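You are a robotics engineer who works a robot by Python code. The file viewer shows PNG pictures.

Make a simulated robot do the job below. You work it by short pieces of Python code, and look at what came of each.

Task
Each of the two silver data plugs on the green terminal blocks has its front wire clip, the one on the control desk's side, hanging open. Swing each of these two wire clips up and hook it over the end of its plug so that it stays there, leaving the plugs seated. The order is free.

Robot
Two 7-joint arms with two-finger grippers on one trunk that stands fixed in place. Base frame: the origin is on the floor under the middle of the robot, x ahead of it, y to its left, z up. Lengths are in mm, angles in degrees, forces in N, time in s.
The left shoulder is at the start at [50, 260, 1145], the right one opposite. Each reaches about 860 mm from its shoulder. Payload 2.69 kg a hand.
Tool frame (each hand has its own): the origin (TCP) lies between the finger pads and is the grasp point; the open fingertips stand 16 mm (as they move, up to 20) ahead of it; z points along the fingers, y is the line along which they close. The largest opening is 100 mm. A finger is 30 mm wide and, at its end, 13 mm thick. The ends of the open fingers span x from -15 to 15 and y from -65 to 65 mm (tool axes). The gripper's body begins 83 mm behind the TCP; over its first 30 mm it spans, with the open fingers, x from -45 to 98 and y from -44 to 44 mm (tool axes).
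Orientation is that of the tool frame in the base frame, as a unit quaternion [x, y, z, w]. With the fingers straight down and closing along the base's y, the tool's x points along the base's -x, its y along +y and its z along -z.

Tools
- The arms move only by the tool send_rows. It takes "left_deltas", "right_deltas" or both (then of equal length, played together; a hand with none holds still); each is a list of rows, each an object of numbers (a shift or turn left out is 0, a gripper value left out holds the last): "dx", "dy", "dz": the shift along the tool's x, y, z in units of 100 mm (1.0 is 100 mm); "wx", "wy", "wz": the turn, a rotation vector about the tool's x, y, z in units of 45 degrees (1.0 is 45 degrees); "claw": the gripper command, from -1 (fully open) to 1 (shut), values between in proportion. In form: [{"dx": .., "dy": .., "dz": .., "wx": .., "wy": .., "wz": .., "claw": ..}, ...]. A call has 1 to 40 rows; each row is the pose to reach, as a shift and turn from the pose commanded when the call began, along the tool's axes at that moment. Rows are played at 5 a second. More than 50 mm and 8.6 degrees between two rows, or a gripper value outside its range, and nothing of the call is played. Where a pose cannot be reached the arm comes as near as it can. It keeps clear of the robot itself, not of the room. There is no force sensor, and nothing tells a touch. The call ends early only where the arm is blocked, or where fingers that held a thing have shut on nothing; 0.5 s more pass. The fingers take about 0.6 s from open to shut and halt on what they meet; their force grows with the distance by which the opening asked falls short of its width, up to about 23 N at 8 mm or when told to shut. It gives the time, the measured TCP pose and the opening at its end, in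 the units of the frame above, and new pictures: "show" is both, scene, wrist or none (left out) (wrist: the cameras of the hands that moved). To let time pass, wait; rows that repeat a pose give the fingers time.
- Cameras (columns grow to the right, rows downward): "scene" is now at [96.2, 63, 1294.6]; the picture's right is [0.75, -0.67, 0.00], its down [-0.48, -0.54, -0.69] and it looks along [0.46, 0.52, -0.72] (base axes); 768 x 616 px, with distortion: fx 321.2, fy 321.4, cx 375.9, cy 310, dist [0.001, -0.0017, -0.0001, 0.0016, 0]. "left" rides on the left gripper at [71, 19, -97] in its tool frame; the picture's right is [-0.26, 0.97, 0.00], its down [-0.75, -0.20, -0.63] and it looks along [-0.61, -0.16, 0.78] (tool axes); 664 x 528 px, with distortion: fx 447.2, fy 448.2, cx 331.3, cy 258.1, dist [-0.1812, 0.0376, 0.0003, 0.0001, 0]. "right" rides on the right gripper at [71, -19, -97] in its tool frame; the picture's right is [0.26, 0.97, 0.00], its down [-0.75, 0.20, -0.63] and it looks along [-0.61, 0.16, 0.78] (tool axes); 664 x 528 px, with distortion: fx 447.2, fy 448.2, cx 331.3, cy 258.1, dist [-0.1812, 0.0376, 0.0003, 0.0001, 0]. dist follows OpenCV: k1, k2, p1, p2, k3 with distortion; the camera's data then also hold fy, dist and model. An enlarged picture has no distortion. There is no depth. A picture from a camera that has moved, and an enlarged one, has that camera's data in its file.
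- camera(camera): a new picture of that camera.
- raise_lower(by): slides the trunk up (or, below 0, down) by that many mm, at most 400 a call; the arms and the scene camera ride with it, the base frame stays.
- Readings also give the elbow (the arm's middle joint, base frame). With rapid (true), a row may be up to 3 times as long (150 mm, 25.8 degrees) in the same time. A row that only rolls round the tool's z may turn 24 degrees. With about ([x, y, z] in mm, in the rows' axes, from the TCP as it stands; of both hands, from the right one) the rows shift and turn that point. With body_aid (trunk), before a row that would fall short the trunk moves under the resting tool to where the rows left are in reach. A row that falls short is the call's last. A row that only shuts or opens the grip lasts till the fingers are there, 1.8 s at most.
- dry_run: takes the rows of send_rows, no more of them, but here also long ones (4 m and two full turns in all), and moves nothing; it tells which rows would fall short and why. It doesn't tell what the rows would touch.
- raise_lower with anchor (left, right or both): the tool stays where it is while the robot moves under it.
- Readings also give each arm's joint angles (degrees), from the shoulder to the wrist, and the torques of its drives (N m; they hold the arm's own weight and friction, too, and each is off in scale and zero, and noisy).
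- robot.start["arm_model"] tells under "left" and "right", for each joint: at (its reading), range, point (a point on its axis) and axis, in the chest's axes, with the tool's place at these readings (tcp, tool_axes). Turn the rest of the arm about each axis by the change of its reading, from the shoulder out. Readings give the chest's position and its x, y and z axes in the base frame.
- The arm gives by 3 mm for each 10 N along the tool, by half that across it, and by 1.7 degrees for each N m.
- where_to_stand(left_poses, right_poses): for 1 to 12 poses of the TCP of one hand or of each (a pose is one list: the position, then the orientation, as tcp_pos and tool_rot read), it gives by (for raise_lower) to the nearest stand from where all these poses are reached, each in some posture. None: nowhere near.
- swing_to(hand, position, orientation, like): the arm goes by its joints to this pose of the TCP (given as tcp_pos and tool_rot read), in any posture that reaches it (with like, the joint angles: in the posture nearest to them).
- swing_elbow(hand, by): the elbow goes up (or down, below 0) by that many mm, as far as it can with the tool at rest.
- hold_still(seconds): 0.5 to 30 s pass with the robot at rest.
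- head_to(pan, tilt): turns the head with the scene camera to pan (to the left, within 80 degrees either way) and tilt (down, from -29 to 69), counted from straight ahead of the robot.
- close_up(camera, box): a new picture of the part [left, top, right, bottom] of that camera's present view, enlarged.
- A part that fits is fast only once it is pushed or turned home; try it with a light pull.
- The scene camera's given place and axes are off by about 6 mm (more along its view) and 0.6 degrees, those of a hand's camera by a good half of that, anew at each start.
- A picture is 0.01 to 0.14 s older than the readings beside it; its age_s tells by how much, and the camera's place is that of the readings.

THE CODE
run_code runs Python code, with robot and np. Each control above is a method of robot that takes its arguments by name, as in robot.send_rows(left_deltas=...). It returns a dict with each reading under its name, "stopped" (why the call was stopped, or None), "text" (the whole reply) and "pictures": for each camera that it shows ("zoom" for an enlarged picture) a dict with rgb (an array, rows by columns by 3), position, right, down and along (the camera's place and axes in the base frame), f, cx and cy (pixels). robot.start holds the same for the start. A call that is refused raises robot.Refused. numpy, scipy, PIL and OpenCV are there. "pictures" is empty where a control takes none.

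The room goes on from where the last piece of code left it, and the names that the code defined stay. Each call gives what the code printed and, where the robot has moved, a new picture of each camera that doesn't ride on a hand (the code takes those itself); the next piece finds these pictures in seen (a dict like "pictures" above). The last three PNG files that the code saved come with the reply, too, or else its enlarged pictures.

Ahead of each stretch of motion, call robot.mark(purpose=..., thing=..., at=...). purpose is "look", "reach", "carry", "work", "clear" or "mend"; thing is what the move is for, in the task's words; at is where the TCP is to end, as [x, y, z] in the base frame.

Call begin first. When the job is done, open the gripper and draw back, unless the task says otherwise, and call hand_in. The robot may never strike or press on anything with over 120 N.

Request:
begin()

```text
The code runs in /workdir/runs/start0.
clock: 0.0
left_tcp_pos: [369.6, 461.0, 1013.0]
left_tool_rot: [-0.002, 1.0, 0.001, 0.0]
left_gripper_width: 99.8
left_joint angles: [-6.9, 97.9, 14.9, 114.8, 100.5, -93.8, 26.7]
left_joint torques: [6.58, 12.38, 6.86, -1.53, 0.18, -0.03, 0.33]
left_elbow: [75.3, 585.1, 1194.3]
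right_tcp_pos: [443.2, 31.8, 1021.6]
right_tool_rot: [-0.001, 1.0, -0.001, 0.0]
right_gripper_width: 100.2
right_joint angles: [101.4, 7.1, -89.6, 87.6, -78.8, 92.2, -99.2]
right_joint torques: [17.83, 1.24, 7.89, -4.32, -0.09, -0.11, -0.3]
right_elbow: [370.4, -283.9, 1212.5]
trunk travel left (down, up): [-203.0, 119.0]
chest position: [-0.7, 0.7, 1145.3]
chest axes: [[1.0, 0.0004, 0.0], [-0.0004, 1.0, 0.0], [0.0, 0.0, 1.0]]
head pan, tilt: [48.3, 46.2]
at 0 s; pictures: scene
```

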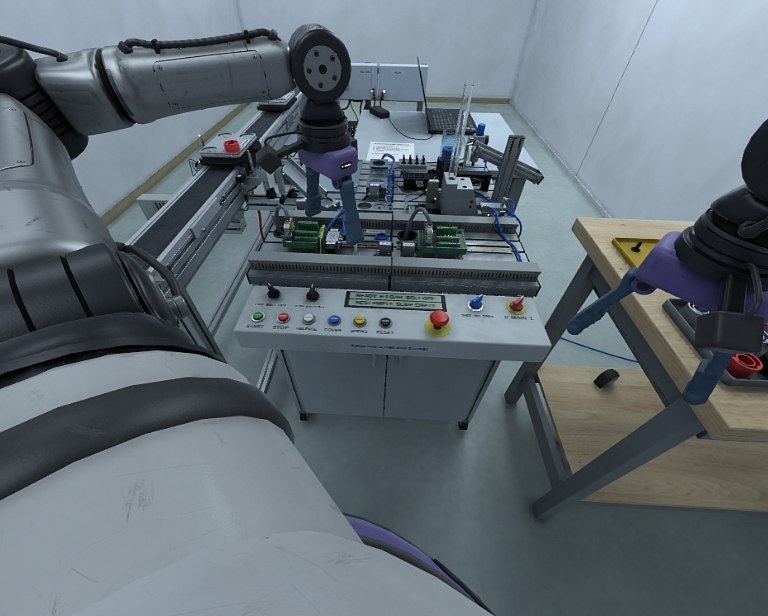

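```python
from PIL import Image
import cv2
print(robot.start.keys())
print(robot.start['arm_model'])
def save(p,n): Image.fromarray(p['rgb']).save(n)
z=robot.close_up(camera='scene',box=[250,180,510,310]); save(z['pictures']['zoom'],'a.png')
print({k:v for k,v in z['pictures']['zoom'].items() if k!='rgb'}, z['pictures']['zoom']['rgb'].shape)
l=robot.camera(camera='left'); save(l['pictures']['left'],'b.png')
print({k:v for k,v in l['pictures']['left'].items() if k!='rgb'})
r=robot.camera(camera='right'); save(r['pictures']['right'],'c.png')
```

```text
dict_keys(['stopped', 'text', 'clock', 'left_tcp_pos', 'left_tool_rot', 'left_gripper_width', 'left_joint angles', 'left_joint torques', 'left_elbow', 'right_tcp_pos', 'right_tool_rot', 'right_gripper_width', 'right_joint angles', 'right_joint torques', 'right_elbow', 'trunk travel left (down, up)', 'chest position', 'chest axes', 'head pan, tilt', 'pictures', 'arm_model'])
{'left': {'at': [-6.93, 97.93, 14.86, 114.81, 100.46, -93.76, 26.7], 'range': [[-66.0, 170.0], [-23.0, 147.0], [-147.0, 147.0], [2.0, 144.0], [-164.0, 164.0], [-115.0, 115.0], [-172.0, 172.0]], 'point': [[50.0, 191.4, 0.0], [50.0, 260.0, 0.0], [51.7, 358.1, 13.6], [75.3, 586.1, 47.9], [175.2, 558.0, 58.2], [369.3, 460.6, 72.5], [369.3, 460.6, 17.5]], 'axis': [[0.0, -1.0, 0.0], [0.9927, 0.0, -0.1207], [-0.0167, -0.9904, -0.137], [0.139, 0.1333, -0.9813], [-0.8918, 0.4477, -0.0655], [-0.4486, -0.8937, -0.0001], [0.0, 0.0, 1.0]], 'slides': [False, False, False, False, False, False, False], 'tcp': [369.3, 460.6, -132.5], 'tool_axes': [[-1.0, -0.0008, 0.0], [-0.0008, 1.0, 0.0], [0.0, 0.0, -1.0]]}, 'right': {'at': [101.35, 7.09, -89.61, 87.64, -78.77, 92.23, -99.2], 'range': [[-66.0, 170.0], [-23.0, 147.0], [-147.0, 147.0], [2.0, 144.0], [-164.0, 164.0], [-115.0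, 115.0], [-172.0, 172.0]], 'point': [[50.0, -191.4, 0.0], [50.0, -260.0, 0.0], [146.3, -272.2, 19.3], [373.5, -280.9, 65.1], [409.2, -183.2, 72.9], [443.9, 31.5, 81.4], [443.9, 31.5, 26.4]], 'axis': [[0.0, -1.0, 0.0], [0.1968, 0.0, -0.9804], [0.9729, -0.1235, 0.1953], [-0.1976, -0.0067, 0.9803], [0.1596, 0.9864, 0.0389], [-0.9872, 0.1597, 0.0008], [-0.0008, 0.0001, -1.0]], 'slides': [False, False, False, False, False, False, False], 'tcp': [443.7, 31.5, -123.6], 'tool_axes': [[-1.0, -0.0002, 0.0008], [-0.0002, 1.0, 0.0001], [-0.0008, 0.0001, -1.0]]}}
{'position': array([  96.2,   63. , 1294.6]), 'right': array([ 0.7464, -0.6654,  0.    ]), 'down': array([-0.4802, -0.5387, -0.6922]), 'along': array([ 0.4606,  0.5167, -0.7217]), 'f': 948.8, 'cx': 372.7, 'cy': 499.1, 'age_s': 0.032} (614, 768, 3)
{'position': array([ 297.3,  480.9, 1110.8]), 'right': array([2.575e-01, 9.663e-01, 2.000e-04]), 'down': array([ 0.751 , -0.2002,  0.6292]), 'along': array([ 0.608 , -0.1619, -0.7772]), 'f': 447.2, 'cx': 331.3, 'cy': 258.1, 'fy': 448.2, 'dist': array([-1.812e-01,  3.760e-02,  3.000e-04,  1.000e-04,  0.000e+00]), 'model': 'radial', 'age_s': 0.051}
at 0 s; pictures: a.png, b.png, c.png
```

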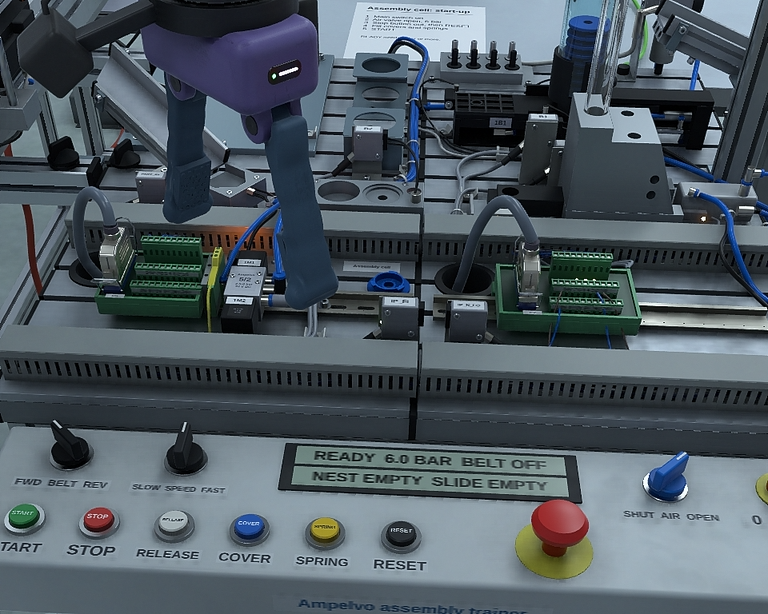

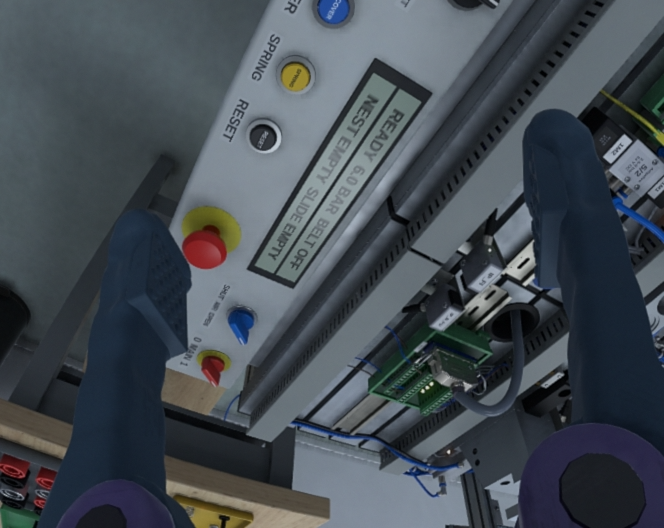

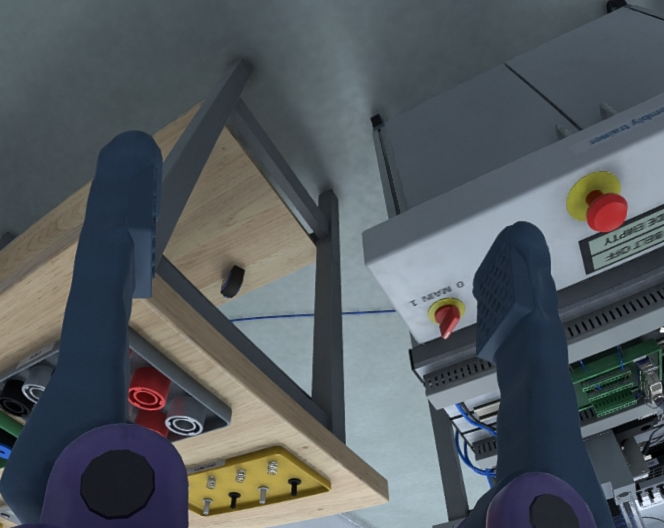

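```python
S0=robot.start['pictures']['scene']; L0=l['pictures']['left']; R0=r['pictures']['right']
def zoom(cam,box,n=None):
    z=robot.close_up(camera=cam,box=box)['pictures']['zoom']
    if n: save(z,n)
    return z
zA=zoom('scene',[265,210,325,258],'a.png')
zB=zoom('scene',[402,214,462,262],'b.png')
zL=zoom('left',[400,325,500,405],'c.png')
for z in (zA,zB,zL): print({k:v for k,v in z.items() if k!='rgb'},z['rgb'].shape)
```

```text
{'position': array([  96.2,   63. , 1294.6]), 'right': array([ 0.7464, -0.6654,  0.    ]), 'down': array([-0.4802, -0.5387, -0.6922]), 'along': array([ 0.4606,  0.5167, -0.7217]), 'f': 4099.6, 'cx': 1417.9, 'cy': 1277.3, 'age_s': 0.032} (614, 768, 3)
{'position': array([  96.2,   63. , 1294.6]), 'right': array([ 0.7464, -0.6654,  0.    ]), 'down': array([-0.4802, -0.5387, -0.6922]), 'along': array([ 0.4606,  0.5167, -0.7217]), 'f': 4115.1, 'cx': -333.1, 'cy': 1228.7, 'age_s': 0.032} (614, 768, 3)
{'position': array([ 297.3,  480.9, 1110.8]), 'right': array([2.575e-01, 9.663e-01, 2.000e-04]), 'down': array([ 0.751 , -0.2002,  0.6292]), 'along': array([ 0.608 , -0.1619, -0.7772]), 'f': 2712.3, 'cx': -414.7, 'cy': -408.5, 'age_s': 0.051} (524, 664, 3)
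at 0 s; pictures: a.png, b.png, c.png
```

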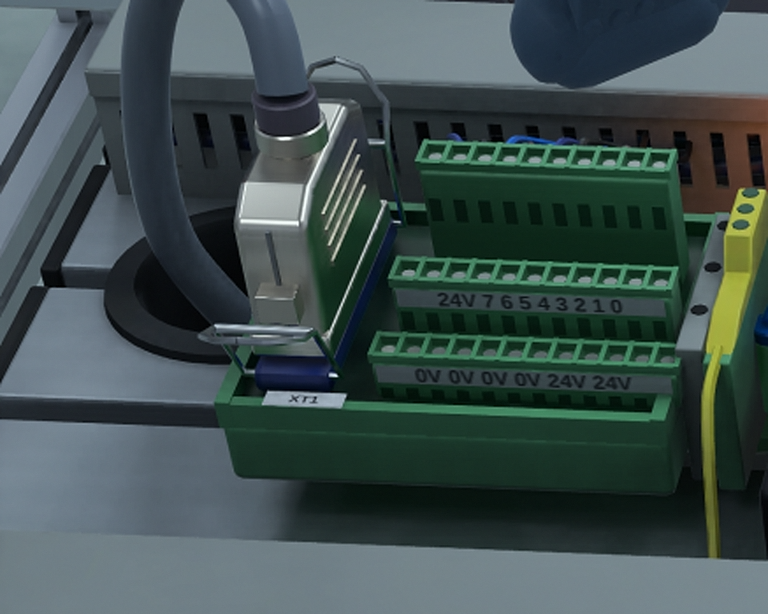

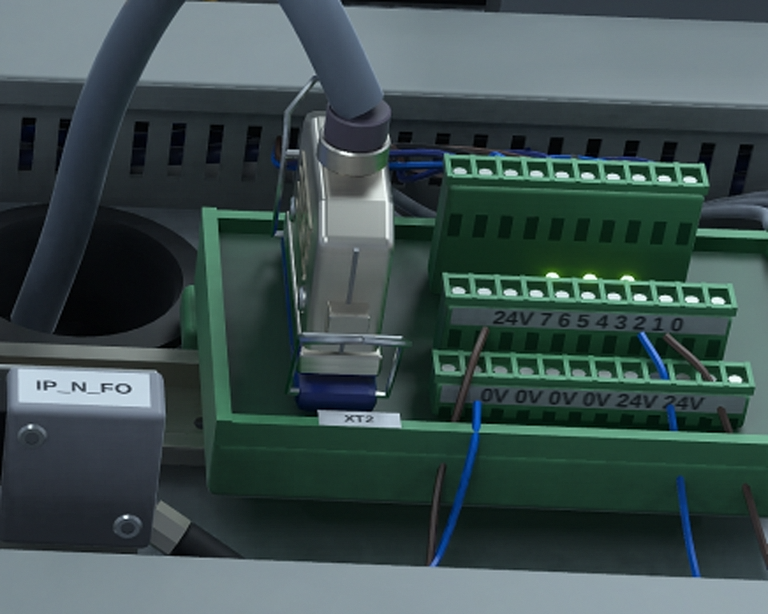

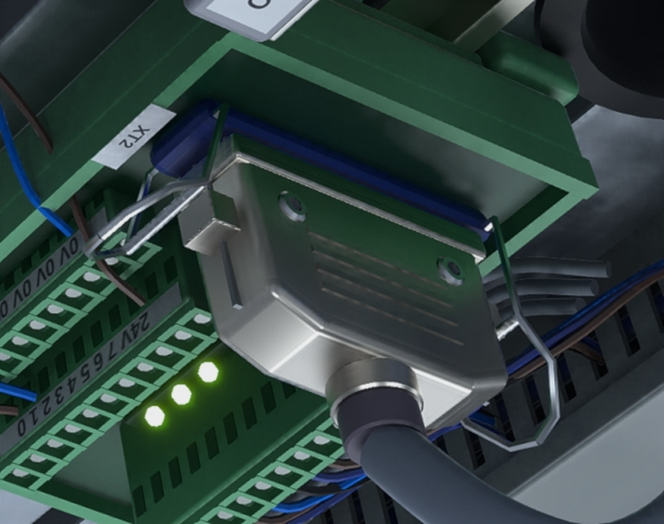

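```python
zR=zoom('right',[610,345,664,420],'a.png')
zL2=zoom('left',[408,335,448,375],'b.png')
zL3=zoom('left',[455,350,505,400],'c.png')
for z in (zR,zL2,zL3): print({k:v for k,v in z.items() if k!='rgb'},z['rgb'].shape)
```

```text
{'position': array([ 372.1,   12.6, 1119.3]), 'right': array([-2.582e-01,  9.661e-01, -2.000e-04]), 'down': array([0.7505, 0.2007, 0.6296]), 'along': array([ 0.6083,  0.1624, -0.7769]), 'f': 2549.1, 'cx': -1627.1, 'cy': -537.9, 'age_s': 0.026} (524, 664, 3)
{'position': array([ 297.3,  480.9, 1110.8]), 'right': array([2.575e-01, 9.663e-01, 2.000e-04]), 'down': array([ 0.751 , -0.2002,  0.6292]), 'along': array([ 0.608 , -0.1619, -0.7772]), 'f': 5573.8, 'cx': -896.8, 'cy': -967.1, 'age_s': 0.051} (524, 664, 3)
{'position': array([ 297.3,  480.9, 1110.8]), 'right': array([2.575e-01, 9.663e-01, 2.000e-04]), 'down': array([ 0.751 , -0.2002,  0.6292]), 'along': array([ 0.608 , -0.1619, -0.7772]), 'f': 4267.2, 'cx': -1140.4, 'cy': -893.8, 'age_s': 0.051} (524, 664, 3)
at 0 s; pictures: a.png, b.png, c.png
```

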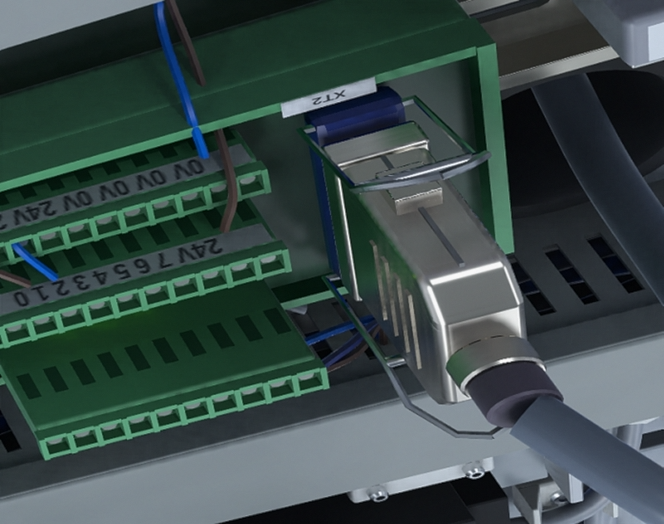

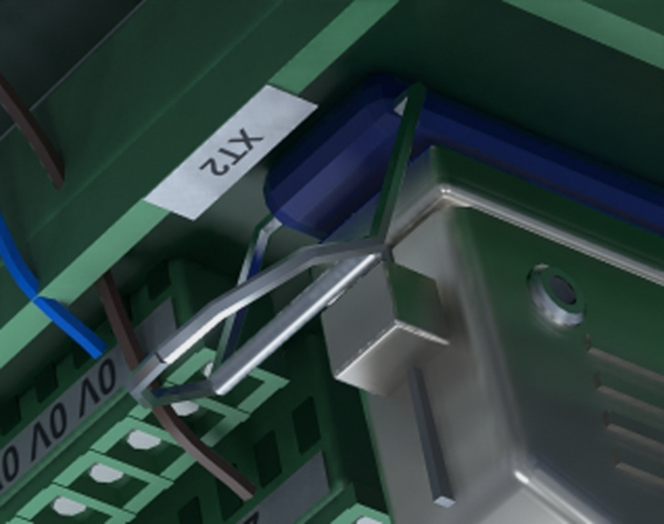

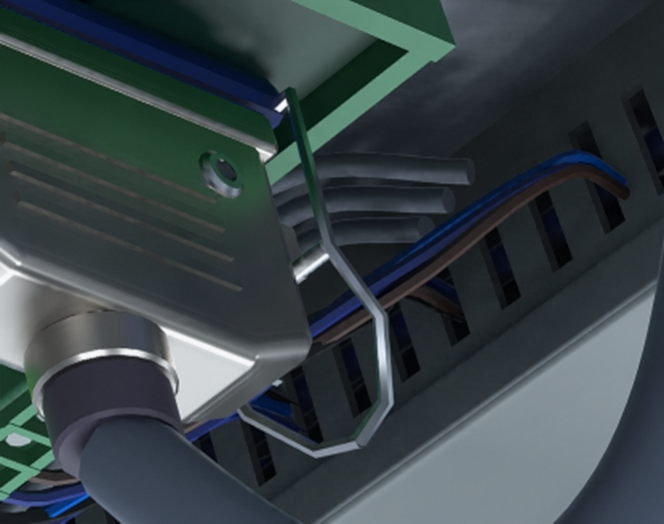

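```python
np.set_printoptions(precision=1,suppress=True)
def ray(p,uv):
    u,v=uv
    if 'dist' in p:
        K=np.array([[p['f'],0,p['cx']],[0,p.get('fy',p['f']),p['cy']],[0,0,1]])
        x,y=cv2.undistortPointsIter(np.array([[[u,v]]],float),K,np.array(p['dist']),None,None,(3,100,1e-9))[0,0]
    else:
        x=(u-p['cx'])/p['f']; y=(v-p['cy'])/p['f']
    d=np.array(p['along'])+x*np.array(p['right'])+y*np.array(p['down'])
    return np.array(p['position'],float),d/np.linalg.norm(d)
def proj(p,X):
    X=np.atleast_2d(X)-p['position']
    c=np.stack([X@p['right'],X@p['down'],X@p['along']],1)
    if 'dist' in p:
        K=np.array([[p['f'],0,p['cx']],[0,p.get('fy',p['f']),p['cy']],[0,0,1]])
        return cv2.projectPoints(c,np.zeros(3),np.zeros(3),K,np.array(p['dist']))[0][:,0]
    return c[:,:2]/c[:,2:]*p['f']+[p['cx'],p['cy']]
def tri(*obs):
    A=np.zeros((3,3));b=np.zeros(3);rs=[ray(*o) for o in obs]
    for o,d in rs:
        M=np.eye(3)-np.outer(d,d);A+=M;b+=M@o
    X=np.linalg.solve(A,b)
    return X,np.array([np.linalg.norm(np.cross(X-o,d)) for o,d in rs])
F={
'pivL':[(zB,(293,390)),(zL2,(418,90)),(zR,(414,99))],
'pivR':[(zB,(388,394)),(zL2,(265,228)),(zR,(305,130))],
'barL':[(zB,(301,340)),(zL2,(383,250)),(zR,(478,155))],
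'barR':[(zB,(401,344)),(zL2,(215,387)),(zR,(352,187))],
'lugL':[(zB,(328,315)),(zL2,(397,322)),(zR,(442,188))],
'lugR':[(zB,(370,317)),(zL2,(335,377)),(zR,(394,201))],
'labBL':[(zB,(318,410)),(zL2,(317,105)),(zR,(376,92))],
'labFR':[(zB,(401,427)),(zL2,(146,199)),(zR,(281,103))],
'ribtop':[(zB,(357,249)),(zL2,(444,501)),(zR,(462,264))],
'rearpivL':[(zB,(275,234)),(zL3,(290,93))],
'rearbarL':[(zB,(283,153)),(zL3,(328,248))],
'boxFLin':[(zB,(232,415)),(zL,(233,48)),(zR,(476,57))],
'boxBLout':[(zB,(202,208)),(zL,(598,187))],
}
P={}
for k,o in F.items():
    P[k],e=tri(*o); print(k,P[k],e, tri(*o[1:])[0] if len(o)>2 else '')
```

```text
pivL [656.7 494.9 816.4] [5.6 2.8 3.1] [659.3 493.4 817.1]
pivR [669.6 480.9 817. ] [5.9 2.9 3.2] [672.4 479.3 817.8]
barL [650.1 489.2 835. ] [6.2 3.6 3. ] [653.  487.8 836.1]
barR [664.1 474.7 834.8] [6.6 3.6 3.5] [667.4 473.  835.7]
lugL [659.1 489.6 835.8] [6.4 3.3 3.5] [662.2 487.9 836.5]
lugR [664.9 484.  835.7] [6.2 3.2 3.4] [668.  482.3 836.4]
labBL [656.7 487.1 815.9] [6.4 3.1 3.6] [659.7 485.4 816.7]
labFR [664.4 472.1 816. ] [6.3 3.1 3.5] [667.5 470.4 816.8]
ribtop [665.3 490.  848.1] [6.  3.2 3.2] [668.3 488.5 848.8]
rearpivL [686.  532.6 823.4] [3.7 3.7] 
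rearbarL [683.2 531.  844.5] [3.8 3.8] 
boxFLin [643.3 498.  815.5] [6.5 3.2 3.5] [646.3 496.3 816.4]
boxBLout [681.9 549.5 823.4] [3.7 3.7]
at 0 s; pictures: none, as the robot has not moved
```

```python
from scipy.optimize import least_squares
from scipy.spatial.transform import Rotation as Rot
F['rV1L']=[(zB,(288,110)),(zL3,(381,316))]
F['rV2L']=[(zB,(313,79)),(zL3,(386,402))]
F['rV2R']=[(zR,(457,435)),(zL3,(318,452))]
F['rV1R']=[(zR,(408,405)),(zL3,(245,415))]
F['rTop']=[(zR,(492,436)),(zL3,(360,442))]
F['estop']=[(S0,(439,318)),(L0,(204,250)),(R0,(607,213))]
F['lcdFR']=[(S0,(446,311)),(L0,(247,269)),(R0,(579,241))]
F['lcdBR']=[(S0,(444,294)),(L0,(294,289)),(R0,(585,276))]
F['lcdFL']=[(S0,(344,306)),(L0,(375,58))]
F['lcdBL']=[(S0,(346,290)),(L0,(432,94))]
def camid(p):
    for i,q in enumerate((S0,L0,R0)):
        if np.linalg.norm(p['position']-q['position'])<2: return i
def adj(p,c):
    q=dict(p); R=Rot.from_rotvec(np.radians(c[3:])).as_matrix()
    q['position']=p['position']+c[:3]
    for k in('right','down','along'): q[k]=R@p[k]
    return q
keys=list(F)
def res(x):
    C=x[:18].reshape(3,6);X=x[18:].reshape(-1,3);r=[]
    for k,Xi in zip(keys,X):
        for p,uv in F[k]:
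            r+=list((proj(adj(p,C[camid(p)]),Xi)[0]-uv)/(1.0 if 'dist' in p else 3))
    r+=list((C/np.array([[4,4,4,.4,.4,.4],[2,2,2,.2,.2,.2],[2,2,2,.2,.2,.2]])).ravel())
    return np.array(r)
x0=np.r_[np.zeros(18),np.concatenate([tri(*F[k])[0] for k in keys])]
s=least_squares(res,x0); C=s.x[:18].reshape(3,6); P=dict(zip(keys,s.x[18:].reshape(-1,3)))
print(np.round(C,2).tolist(),s.cost)
v=P['rearpivL']-P['pivL']; print(v); v[2]=0; v/=np.linalg.norm(v); u=np.array([v[1],-v[0],0]); print(np.degrees(np.arctan2(v[1],v[0])))
d=P['lcdFR']-P['lcdFL']; print(d,np.degrees(np.arctan2(d[1],d[0]))+90)
O2=(P['pivL']+P['pivR'])/2; print(O2)
for k in keys: print(k,np.array([u,v,[0,0,1]])@(P[k]-O2))
def onz(p,uv,z):
    o,d=ray(p,uv); return o+d*(z-o[2])/d[2]
for n,uv in dict(pivR=(338,376),pivL=(243,372),rpivR=(400,223)).items():
    X=onz(adj(zA,C[0]),uv,O2[2]); print(n,X,np.array([u,v,[0,0,1]])@(X-O2))
```

```text
[[1.84, -2.65, 3.09, -0.05, -0.3, -0.05], [1.83, 0.27, -2.0, -0.02, -0.01, 0.09], [-2.29, 0.39, 1.23, 0.17, 0.07, 0.05]] 12.664733942565316
[40.3 40.7  0.2]
45.269244178945804
[ 166.2 -162.9   -4.4] 45.57854804236268
[662.3 487.  820.1]
pivL [-9.5  0.3 -0.2]
pivR [ 9.5 -0.3  0.2]
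barL [-9.9 -7.8 18.6]
barR [10.3 -8.2 18.1]
lugL [-3.9 -1.7 19.1]
lugR [ 4.1 -1.4 18.9]
labBL [-3.9 -5.2 -0.7]
labFR [ 12.2 -10.   -0.7]
ribtop [ 0.2  3.2 31.2]
rearpivL [-9.5 57.5 -0.1]
rearbarL [-10.3  54.7  21.2]
boxFLin [-21.   -7.   -0.8]
boxBLout [-24.5  66.8  -0.1]
rV1L [-9.9 60.1 27.4]
rV2L [-5.1 62.7 33.8]
rV2R [ 5.4 63.2 33.4]
rV1R [10.4 59.8 27.3]
rTop [ 0.2 63.7 35. ]
estop [  10.8 -237.5  -19. ]
lcdFR [  35.1 -189.9  -46.6]
lcdBR [  36.8 -136.2  -46.9]
lcdFL [-197.6 -191.1  -42.2]
lcdBL [-197.9 -141.   -38.4]
pivR [411.6 740.5 820.1] [-356.5    3.7    0. ]
pivL [397.8 754.7 820.1] [-376.3    4.     0. ]
rpivR [452.2 782.  820.1] [-356.8   61.7    0. ]
at 0 s; pictures: none, as the robot has not moved
```

```python
z1=zoom('scene',[290,160,400,250],'a.png')
z2=zoom('scene',[550,240,768,415],'b.png')
z3=zoom('scene',[180,110,340,290],'c.png')
```

```text
at 0 s; pictures: a.png, b.png, c.png
```

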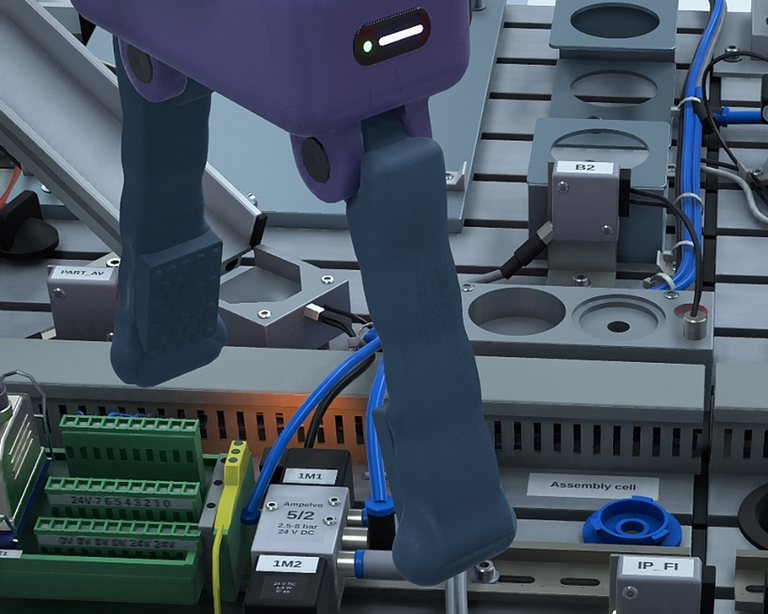

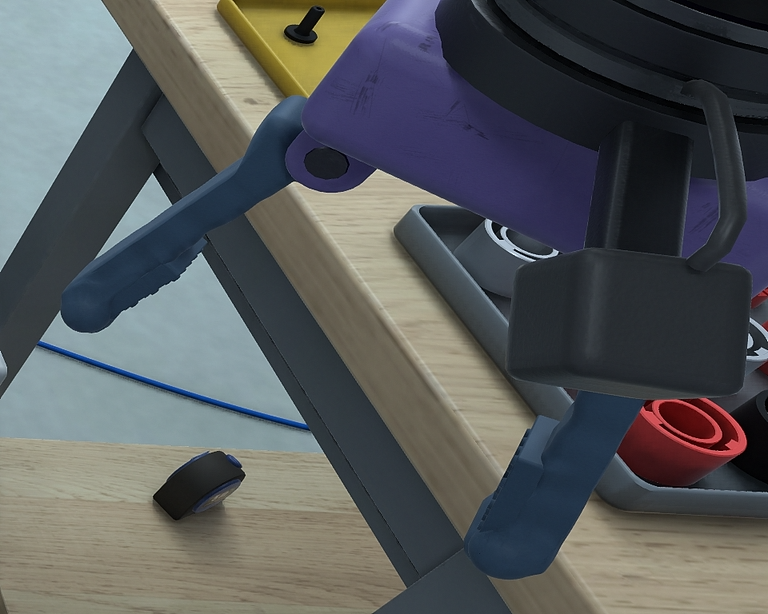

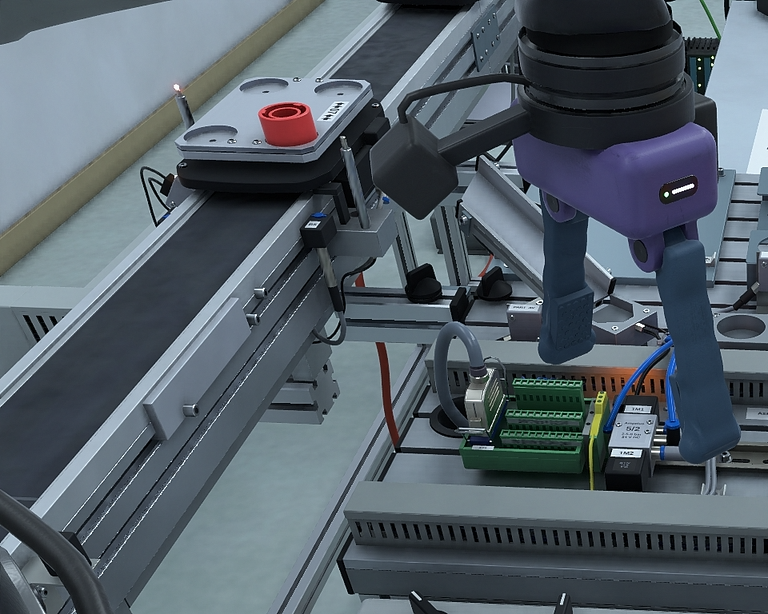

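```python
ang=np.radians(45.4); v=np.array([np.cos(ang),np.sin(ang),0]); u=np.array([v[1],-v[0],0]); ez=np.array([0,0,1.])
B=np.array([u,v,ez])
def st(X,O=None): return B@(np.array(X)-(O2 if O is None else O))
def t2(*obs): 
    X,e=tri(*[(adj(p,C[camid(p)]),uv) for p,uv in obs]); return st(X),e
print('duct joint front',t2((S0,(392,265)),(L0,(409,249))))
print('duct joint back',t2((S0,(392,257)),(L0,(446,267))))
print('sensor top right',t2((zB,(163,375)),(L0,(441,334))))
def toolR(th):
    t=np.radians(th); z=np.sin(t)*v-np.cos(t)*ez; y=np.cos(t)*v+np.sin(t)*ez
    return Rot.from_matrix(np.array([np.cross(y,z),y,z]).T)
RT=toolR(25)
cmd=dict(p=np.array(robot.start['left_tcp_pos']),R=Rot.from_quat([0,1,0,0]))
def rows(poses,claws=None):
    out=[]
    for i,(p,R) in enumerate(poses):
        d=cmd['R'].inv().apply(p-cmd['p'])/100; w=np.degrees((cmd['R'].inv()*R).as_rotvec())/45
        r=dict(dx=d[0],dy=d[1],dz=d[2],wx=w[0],wy=w[1],wz=w[2])
        if claws is not None: r['claw']=claws[i]
        out.append({k:float(x) for k,x in r.items()})
    return out
def W(a,O=None): return (O2 if O is None else O)+np.array(a,float)@B
def slerp(R0_,R1,s): return R0_*Rot.from_rotvec((R0_.inv()*R1).as_rotvec()*s)
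def ease(n): 
    t=np.arange(1,n+1)/n; return t*t*(3-2*t)
p1=W([-8,-72,95]); pm=W([-45,-125,175])
path=[((1-s)**2*cmd['p']+2*s*(1-s)*pm+s*s*p1,slerp(cmd['R'],RT,s)) for s in ease(12)]
print(robot.dry_run(left_deltas=rows(path+[(W([0,-45,30]),RT),(W([0,-20,38]),RT),(W([0,-70,100]),RT),(W([-366,-70,100]),RT),(W([-366,-42,30]),RT),(W([-366,-16,38]),RT)]))['text'])
```

```text
duct joint front (array([-92.4, -93.5,   2.9]), array([0.8, 0.8]))
duct joint back (array([-91.6, -52.8,  -2.1]), array([1.2, 1.2]))
sensor top right (array([-36.5, -18.3,  16.6]), array([1.1, 1.1]))
left hand would fall short: row 13, 14 (row 13: joint 1, 2 at its end (1 is at the shoulder); short by 10.0 mm and 0.0 degrees; another posture of the arm reaches the last pose; with body_aid the robot looks for a place from which the rows are in reach)
at 0 s; pictures: scene
```

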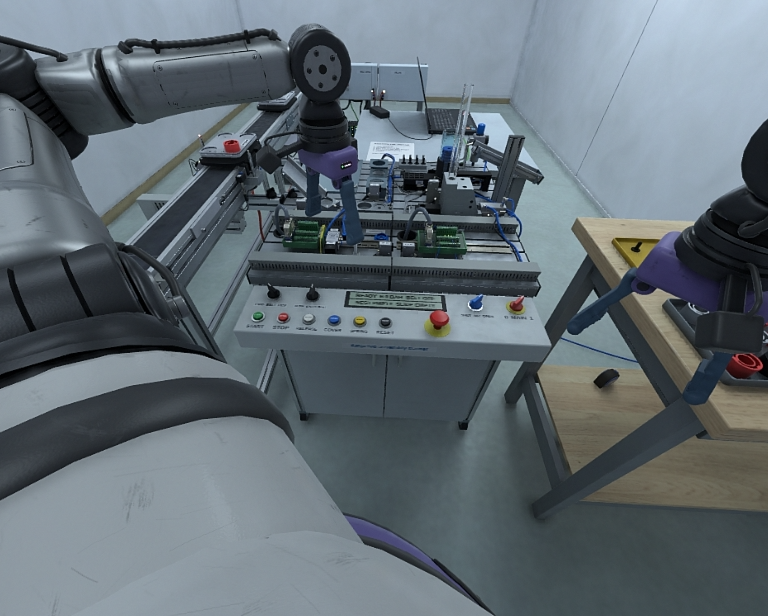

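```python
AM=robot.start['arm_model']['left']; q0=np.array(AM['at']); rng=np.array(AM['range'])
chest=np.array([0,0,1145.3])
def fk(q,dz=0):
    R=np.eye(3);t=np.zeros(3);pts=[]
    for i in range(7):
        a=np.array(AM['axis'][i]);a/=np.linalg.norm(a);p=np.array(AM['point'][i])
        pts.append(R@p+t+chest+dz*ez)
        Ri=Rot.from_rotvec(a*np.radians(q[i]-q0[i])).as_matrix()
        t=t+R@(p-Ri@p);R=R@Ri
    return R@np.array(AM['tcp'])+t+chest+dz*ez,Rot.from_matrix(R@np.array(AM['tool_axes']).T),pts
def ik1(p,R,j1,qi,dz=0):
    def f(x):
        a,b,_=fk(np.r_[j1,x],dz);return np.r_[a-p,np.degrees((b.inv()*R).as_rotvec())*5]
    s=least_squares(f,np.clip(qi[1:],rng[1:,0]+.1,rng[1:,1]-.1),bounds=(rng[1:,0],rng[1:,1]),max_nfev=60)
    return np.r_[j1,s.x],s.cost
for name,p in dict(XT2=W([0,-20,38]),XT1=W([-366,-16,38])).items():
    print(name)
    for j1 in (-65,-50,-35,-20,0,20,40,60,80,100):
        got=[]
        for qi in (q0,np.array([0,50,-60,80,80,-60,0.]),np.array([0,130,60,80,80,-60,0.])):
            q,c=ik1(p,RT,j1,qi)
            if c<.1 and not any(np.abs(q-g).max()<2 for g in got): got.append(q); print(q,fk(q)[2][3])
```

```text
XT2
[ 60.   43.3 -53.4  65.8  42.7 -81.6 -29.1] [ 273.5  474.5 1030. ]
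[ 80.   47.8 -91.2  65.8  63.5 -69.5 -19.7] [ 282.8  491.  1103.8]
[ 100.    42.5 -129.5   65.8   85.   -54.6  -15. ] [ 302.   471.5 1176.9]
[100.   -9.6 129.5  65.8  62.7  36.2  89.8] [ 375.1  220.2 1189.8]
XT1
[-65.   82.4  51.4  84.7  71.5 -56.  -49.3] [  29.6  589.1 1122. ]
[-50.   80.1  40.2  84.7  68.7 -59.  -50.6] [  26.3  587.3 1105.4]
[-35.   75.8  31.5  84.7  64.  -64.1 -53.1] [  23.3  582.4 1077.4]
[-20.   67.5  28.   84.7  55.5 -72.5 -58.4] [  26.3  568.3 1028.5]
[  0.  102.4 -33.9  84.7  87.5 -38.6 -44.9] [  66.6  584.6 1205.6]
[  0.   49.8  33.9  84.7  35.4 -87.5 -73.2] [ 66.6 519.3 940.9]
[ 20.   98.2 -47.4  84.7  82.1 -44.2 -45.7] [  51.5  588.7 1180.6]
[ 40.   96.4 -63.7  84.7  79.2 -47.4 -46.4] [  44.4  589.9 1165.8]
[ 60.   95.8 -81.1  84.7  77.2 -49.6 -47.1] [  39.8  590.3 1154.8]
[ 80.   95.8 -98.8  84.7  75.4 -51.6 -47.7] [  36.2  590.3 1144.7]
[ 100.    96.4 -116.2   84.7   73.4  -53.8  -48.5] [  32.6  589.9 1133.3]
at 0 s; pictures: none, as the robot has not moved
```

```python
for name,p in dict(XT2=W([-8,-80,115]),XT1=W([-360,-80,115])).items():
    for j1 in (70,85):
        q,c=ik1(p,RT,j1,np.array([80,60,-90,80,70,-60,-30.])); print(name,q,c)
        for s in np.linspace(0,1,7):
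            a,b,pts=fk(q0+(q-q0)*s); print('   ',st(a),pts[3],np.round(B@b.apply([0,0,1]),2).tolist())
```

```text
XT2 [ 70.   52.9 -64.7  85.8  53.3 -91.  -17.2] 6.382961292689753e-26
    [-190.1 -224.5  192.7] [  75.3  586.1 1193.2] [0.0, 0.0, -1.0]
    [-202.4 -186.6  165.1] [  69.6  589.9 1150.4] [0.05, 0.03, -1.0]
    [-195.2 -157.9  131.9] [  82.8  587.  1109.3] [0.08, 0.06, -0.99]
    [-166.7 -135.6  102.2] [ 113.1  577.2 1077.1] [0.09, 0.09, -0.99]
    [-121.  -116.9   85.2] [ 155.9  561.2 1059.5] [0.07, 0.15, -0.99]
    [-65.5 -99.   87.8] [ 205.   539.3 1060.2] [0.04, 0.26, -0.96]
    [ -8. -80. 115.] [ 253.3  512.4 1080.4] [-0.0, 0.42, -0.91]
XT2 [ 85.   55.2 -86.9  85.8  62.8 -83.  -12.2] 3.771387619913482e-26
    [-190.1 -224.5  192.7] [  75.3  586.1 1193.2] [0.0, 0.0, -1.0]
    [-199.6 -191.4  159.9] [  69.2  589.9 1152.1] [0.07, 0.01, -1.0]
    [-185.8 -167.7  122.4] [  84.5  587.2 1113.7] [0.11, 0.01, -0.99]
    [-150.4 -149.7   91.1] [ 118.   578.2 1087. ] [0.12, 0.04, -0.99]
    [-101.8 -132.7   75.2] [ 163.3  563.3 1078.8] [0.1, 0.1, -0.99]
    [ -51.  -111.2   81.3] [ 211.7  543.5 1092.7] [0.06, 0.23, -0.97]
    [ -8. -80. 115.] [ 254.1  519.5 1128.5] [-0.0, 0.42, -0.91]
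XT1 [ 70.  107.5 -79.9 103.5  75.1 -61.9 -42.1] 2.454952085782567e-26
    [-190.1 -224.5  192.7] [  75.3  586.1 1193.2] [0.0, 0.0, -1.0]
    [-204.  -192.9  185.7] [  64.3  585.5 1201.3] [0.01, 0.09, -1.0]
    [-226.4 -161.6  178.9] [  49.5  584.9 1206.3] [0.01, 0.17, -0.98]
    [-256.2 -132.9  170.6] [  31.9  584.3 1207. ] [0.01, 0.25, -0.97]
    [-290.8 -108.8  158.6] [  12.7  583.4 1202.5] [0.01, 0.32, -0.95]
    [-326.9  -91.   140.6] [  -6.6  582.3 1192.2] [0.0, 0.38, -0.92]
    [-360.  -80.  115.] [ -24.2  580.6 1176.1] [-0.0, 0.42, -0.91]
XT1 [ 85.  107.1 -90.6 103.5  72.3 -66.3 -43.6] 3.7563331904682705e-26
    [-190.1 -224.5  192.7] [  75.3  586.1 1193.2] [0.0, 0.0, -1.0]
    [-207.6 -190.9  189.6] [  62.   585.6 1200.9] [0.01, 0.1, -1.0]
    [-233.8 -158.5  186.1] [  44.6  585.2 1204.2] [0.0, 0.19, -0.98]
    [-266.5 -129.8  179.4] [  24.8  584.8 1201.5] [-0.0, 0.27, -0.96]
    [-302.  -106.8  166.6] [   4.5  584.1 1191.9] [-0.01, 0.34, -0.94]
    [-335.1  -90.3  145.5] [ -13.8  583.  1175.1] [-0.01, 0.39, -0.92]
    [-360.  -80.  115.] [ -27.6  581.3 1151.9] [-0.0, 0.42, -0.91]
at 0 s; pictures: none, as the robot has not moved
```

```python
z3a=adj(z3,C[0])
for n,uv in dict(edge1=(100,430),edge2=(300,205),pin=(345,137),brk=(392,228),postbase=(420,300),postbase2=(462,292),beam=(350,292),foot=(335,405)).items():
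    print(n,[st(onz(z3a,uv,820+h)).round().tolist() for h in (-30,30,80,130,180)])
im=z3['rgb'].copy()
for tcp in (W([-366,-18,38]),W([-360,-80,115])):
    for q in ([0,0,20],[98,44,-83],[98,-44,-83],[98,44,-113],[98,-44,-113]):
        X=tcp+RT.apply(q); print(st(X)); cv2.circle(im,tuple(int(a) for a in proj(z3a,X)[0]),4,(255,0,0),-1)
Image.fromarray(im).save('a.png')
```

```text
edge1 [[-698.0, 48.0, -30.0], [-628.0, -41.0, 30.0], [-569.0, -114.0, 80.0], [-511.0, -188.0, 130.0], [-452.0, -262.0, 180.0]]
edge2 [[-691.0, 494.0, -30.0], [-622.0, 353.0, 30.0], [-564.0, 235.0, 80.0], [-506.0, 117.0, 130.0], [-448.0, -0.0, 180.0]]
pin [[-707.0, 694.0, -30.0], [-635.0, 529.0, 30.0], [-576.0, 392.0, 80.0], [-516.0, 255.0, 130.0], [-457.0, 118.0, 180.0]]
brk [[-573.0, 442.0, -30.0], [-517.0, 307.0, 30.0], [-471.0, 194.0, 80.0], [-424.0, 82.0, 130.0], [-378.0, -31.0, 180.0]]
postbase [[-498.0, 284.0, -30.0], [-451.0, 168.0, 30.0], [-412.0, 71.0, 80.0], [-373.0, -26.0, 130.0], [-334.0, -123.0, 180.0]]
postbase2 [[-462.0, 303.0, -30.0], [-419.0, 184.0, 30.0], [-384.0, 86.0, 80.0], [-348.0, -13.0, 130.0], [-313.0, -112.0, 180.0]]
beam [[-571.0, 296.0, -30.0], [-515.0, 179.0, 30.0], [-469.0, 81.0, 80.0], [-423.0, -18.0, 130.0], [-377.0, -116.0, 180.0]]
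foot [[-518.0, 96.0, -30.0], [-469.0, 2.0, 30.0], [-428.0, -77.0, 80.0], [-387.0, -155.0, 130.0], [-346.0, -233.0, 180.0]]
[-366.    -9.5   19.9]
[-464.   -13.2  131.8]
[-464.   -93.    94.6]
[-464.   -25.9  159. ]
[-464.  -105.6  121.8]
[-360.   -71.5   96.9]
[-458.   -75.2  208.8]
[-458.  -155.   171.6]
[-458.   -87.9  236. ]
[-458.  -167.6  198.8]
at 0 s; pictures: a.png
```

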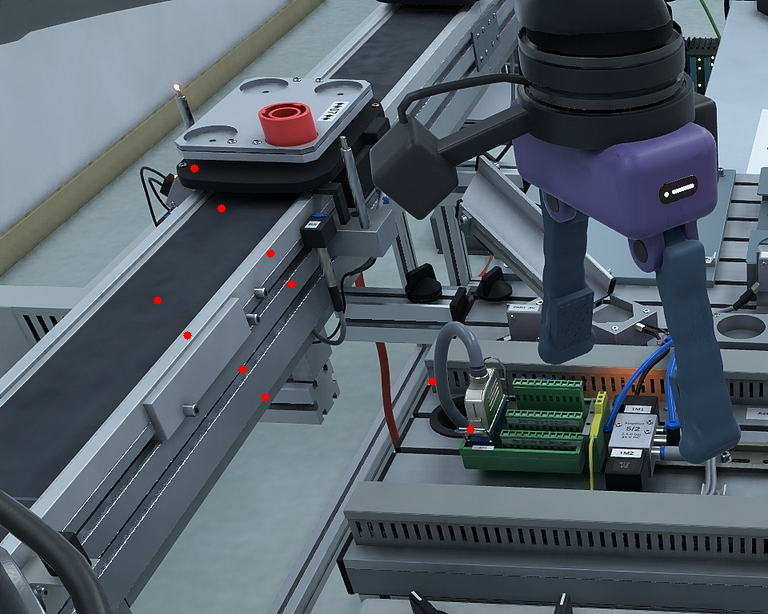

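```python
p1=W([-364,-78,112])
q,c=ik1(p1,RT,80,np.array([80,100,-90,100,70,-60,-40.]))
robot.mark(purpose='reach',thing='front wire clip of the left data plug (XT1)',at=p1.tolist())
r=robot.swing_to(hand='left',position=p1.tolist(),orientation=RT.as_quat().tolist(),like=q.tolist())
print(r['text']); cmd=dict(p=p1,R=RT)
def rep(r,O=None):
    print('tcp st',st(r['left_tcp_pos'],O),'cmd',st(cmd['p'],O),'rot err',np.round(np.degrees((cmd['R'].inv()*Rot.from_quat(r['left_tool_rot'])).as_rotvec()),2).tolist(),'w',r['left_gripper_width'],r['stopped'],r['left_joint angles'],r['left_joint torques'])
rep(r); r1=r
L1=robot.camera(camera='left')['pictures']['left']; save(L1,'a.png')
O1=W([-366.4,4,0])
c=proj(L1,W([0,15,15],O1))[0]; print(c)
zM=zoom('left',[int(c[0]-100),int(c[1]-80),int(c[0]+100),int(c[1]+80)],'b.png')
```

```text
clock: 3.5
left_tcp_pos: [348.4, 688.2, 931.5]
left_tool_rot: [0.37, 0.904, 0.199, 0.08]
left_gripper_width: 99.8
left_joint angles: [74.9, 107.2, -83.7, 102.7, 74.5, -63.1, -43.3]
left_joint torques: [2.34, 3.15, 7.81, -0.83, 0.0, 0.21, 0.31]
left_elbow: [-25.8, 582.2, 1162.6]
right_tcp_pos: [443.3, 31.7, 1021.4]
right_tool_rot: [-0.001, 1.0, -0.001, -0.001]
right_gripper_width: 100.2
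right_joint angles: [101.4, 7.1, -89.6, 87.6, -78.7, 92.3, -99.2]
right_joint torques: [18.28, 0.82, 8.3, -4.44, -0.04, -0.12, -0.27]
right_elbow: [376.2, -280.7, 1208.7]
trunk travel left (down, up): [-203.0, 119.0]
chest position: [-0.1, -0.3, 1144.5]
chest axes: [[1.0, 0.0, -0.0002], [0.0, 1.0, 0.0], [0.0002, 0.0, 1.0]]
head pan, tilt: [48.3, 46.2]
tcp st [-364.8  -77.2  111.4] cmd [-364.  -78.  112.] rot err [0.23, 0.18, -0.04] w 99.8 None [74.9, 107.2, -83.7, 102.7, 74.5, -63.1, -43.3] [2.34, 3.15, 7.81, -0.83, 0.0, 0.21, 0.31]
[423.9  63.2]
Traceback (most recent call last):
  File "code11", line 13, in <module>
    zM=zoom('left',[int(c[0]-100),int(c[1]-80),int(c[0]+100),int(c[1]+80)],'b.png')
  File "code2", line 4, in zoom
    z=robot.close_up(camera=cam,box=box)['pictures']['zoom']
      ~~~~~~~~~~~~~~^^^^^^^^^^^^^^^^^^^^
Refused: -16 is not a number from 0 to 528
at 3 s; pictures: scene, a.png
```

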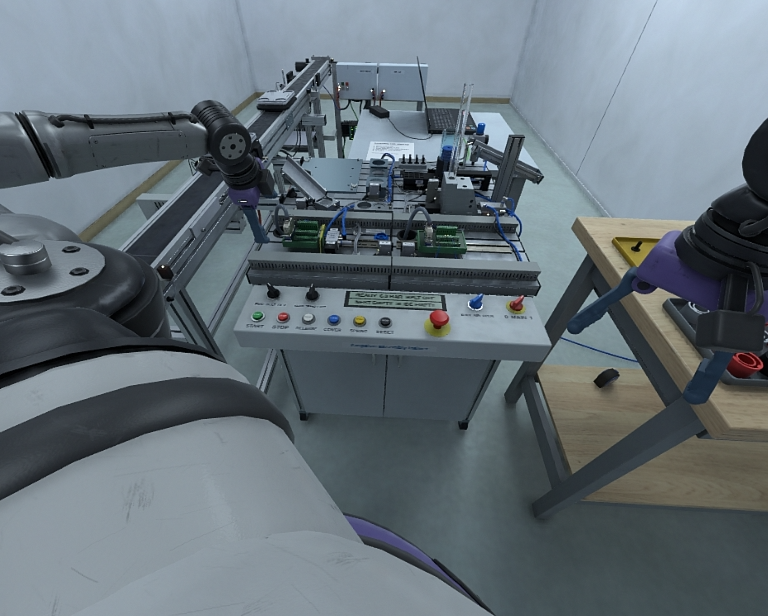

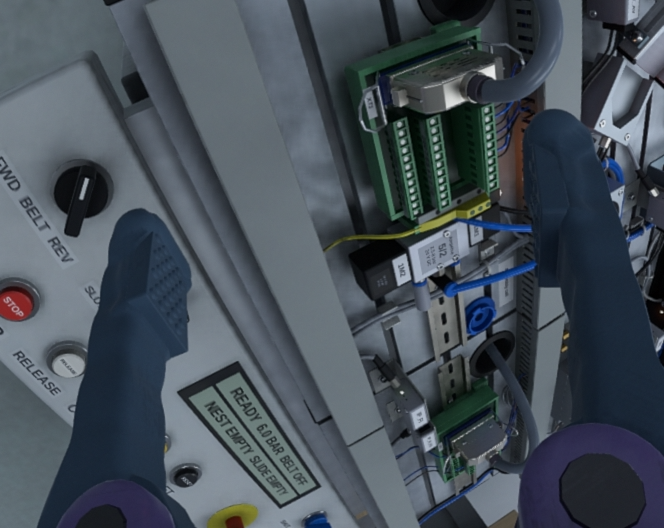

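```python
zM=zoom('left',[340,55,445,139],'a.png')
zM2=zoom('left',[440,15,545,99],'b.png')
zM3=zoom('left',[425,405,525,485],'c.png')
```

```text
at 3 s; pictures: a.png, b.png, c.png
```

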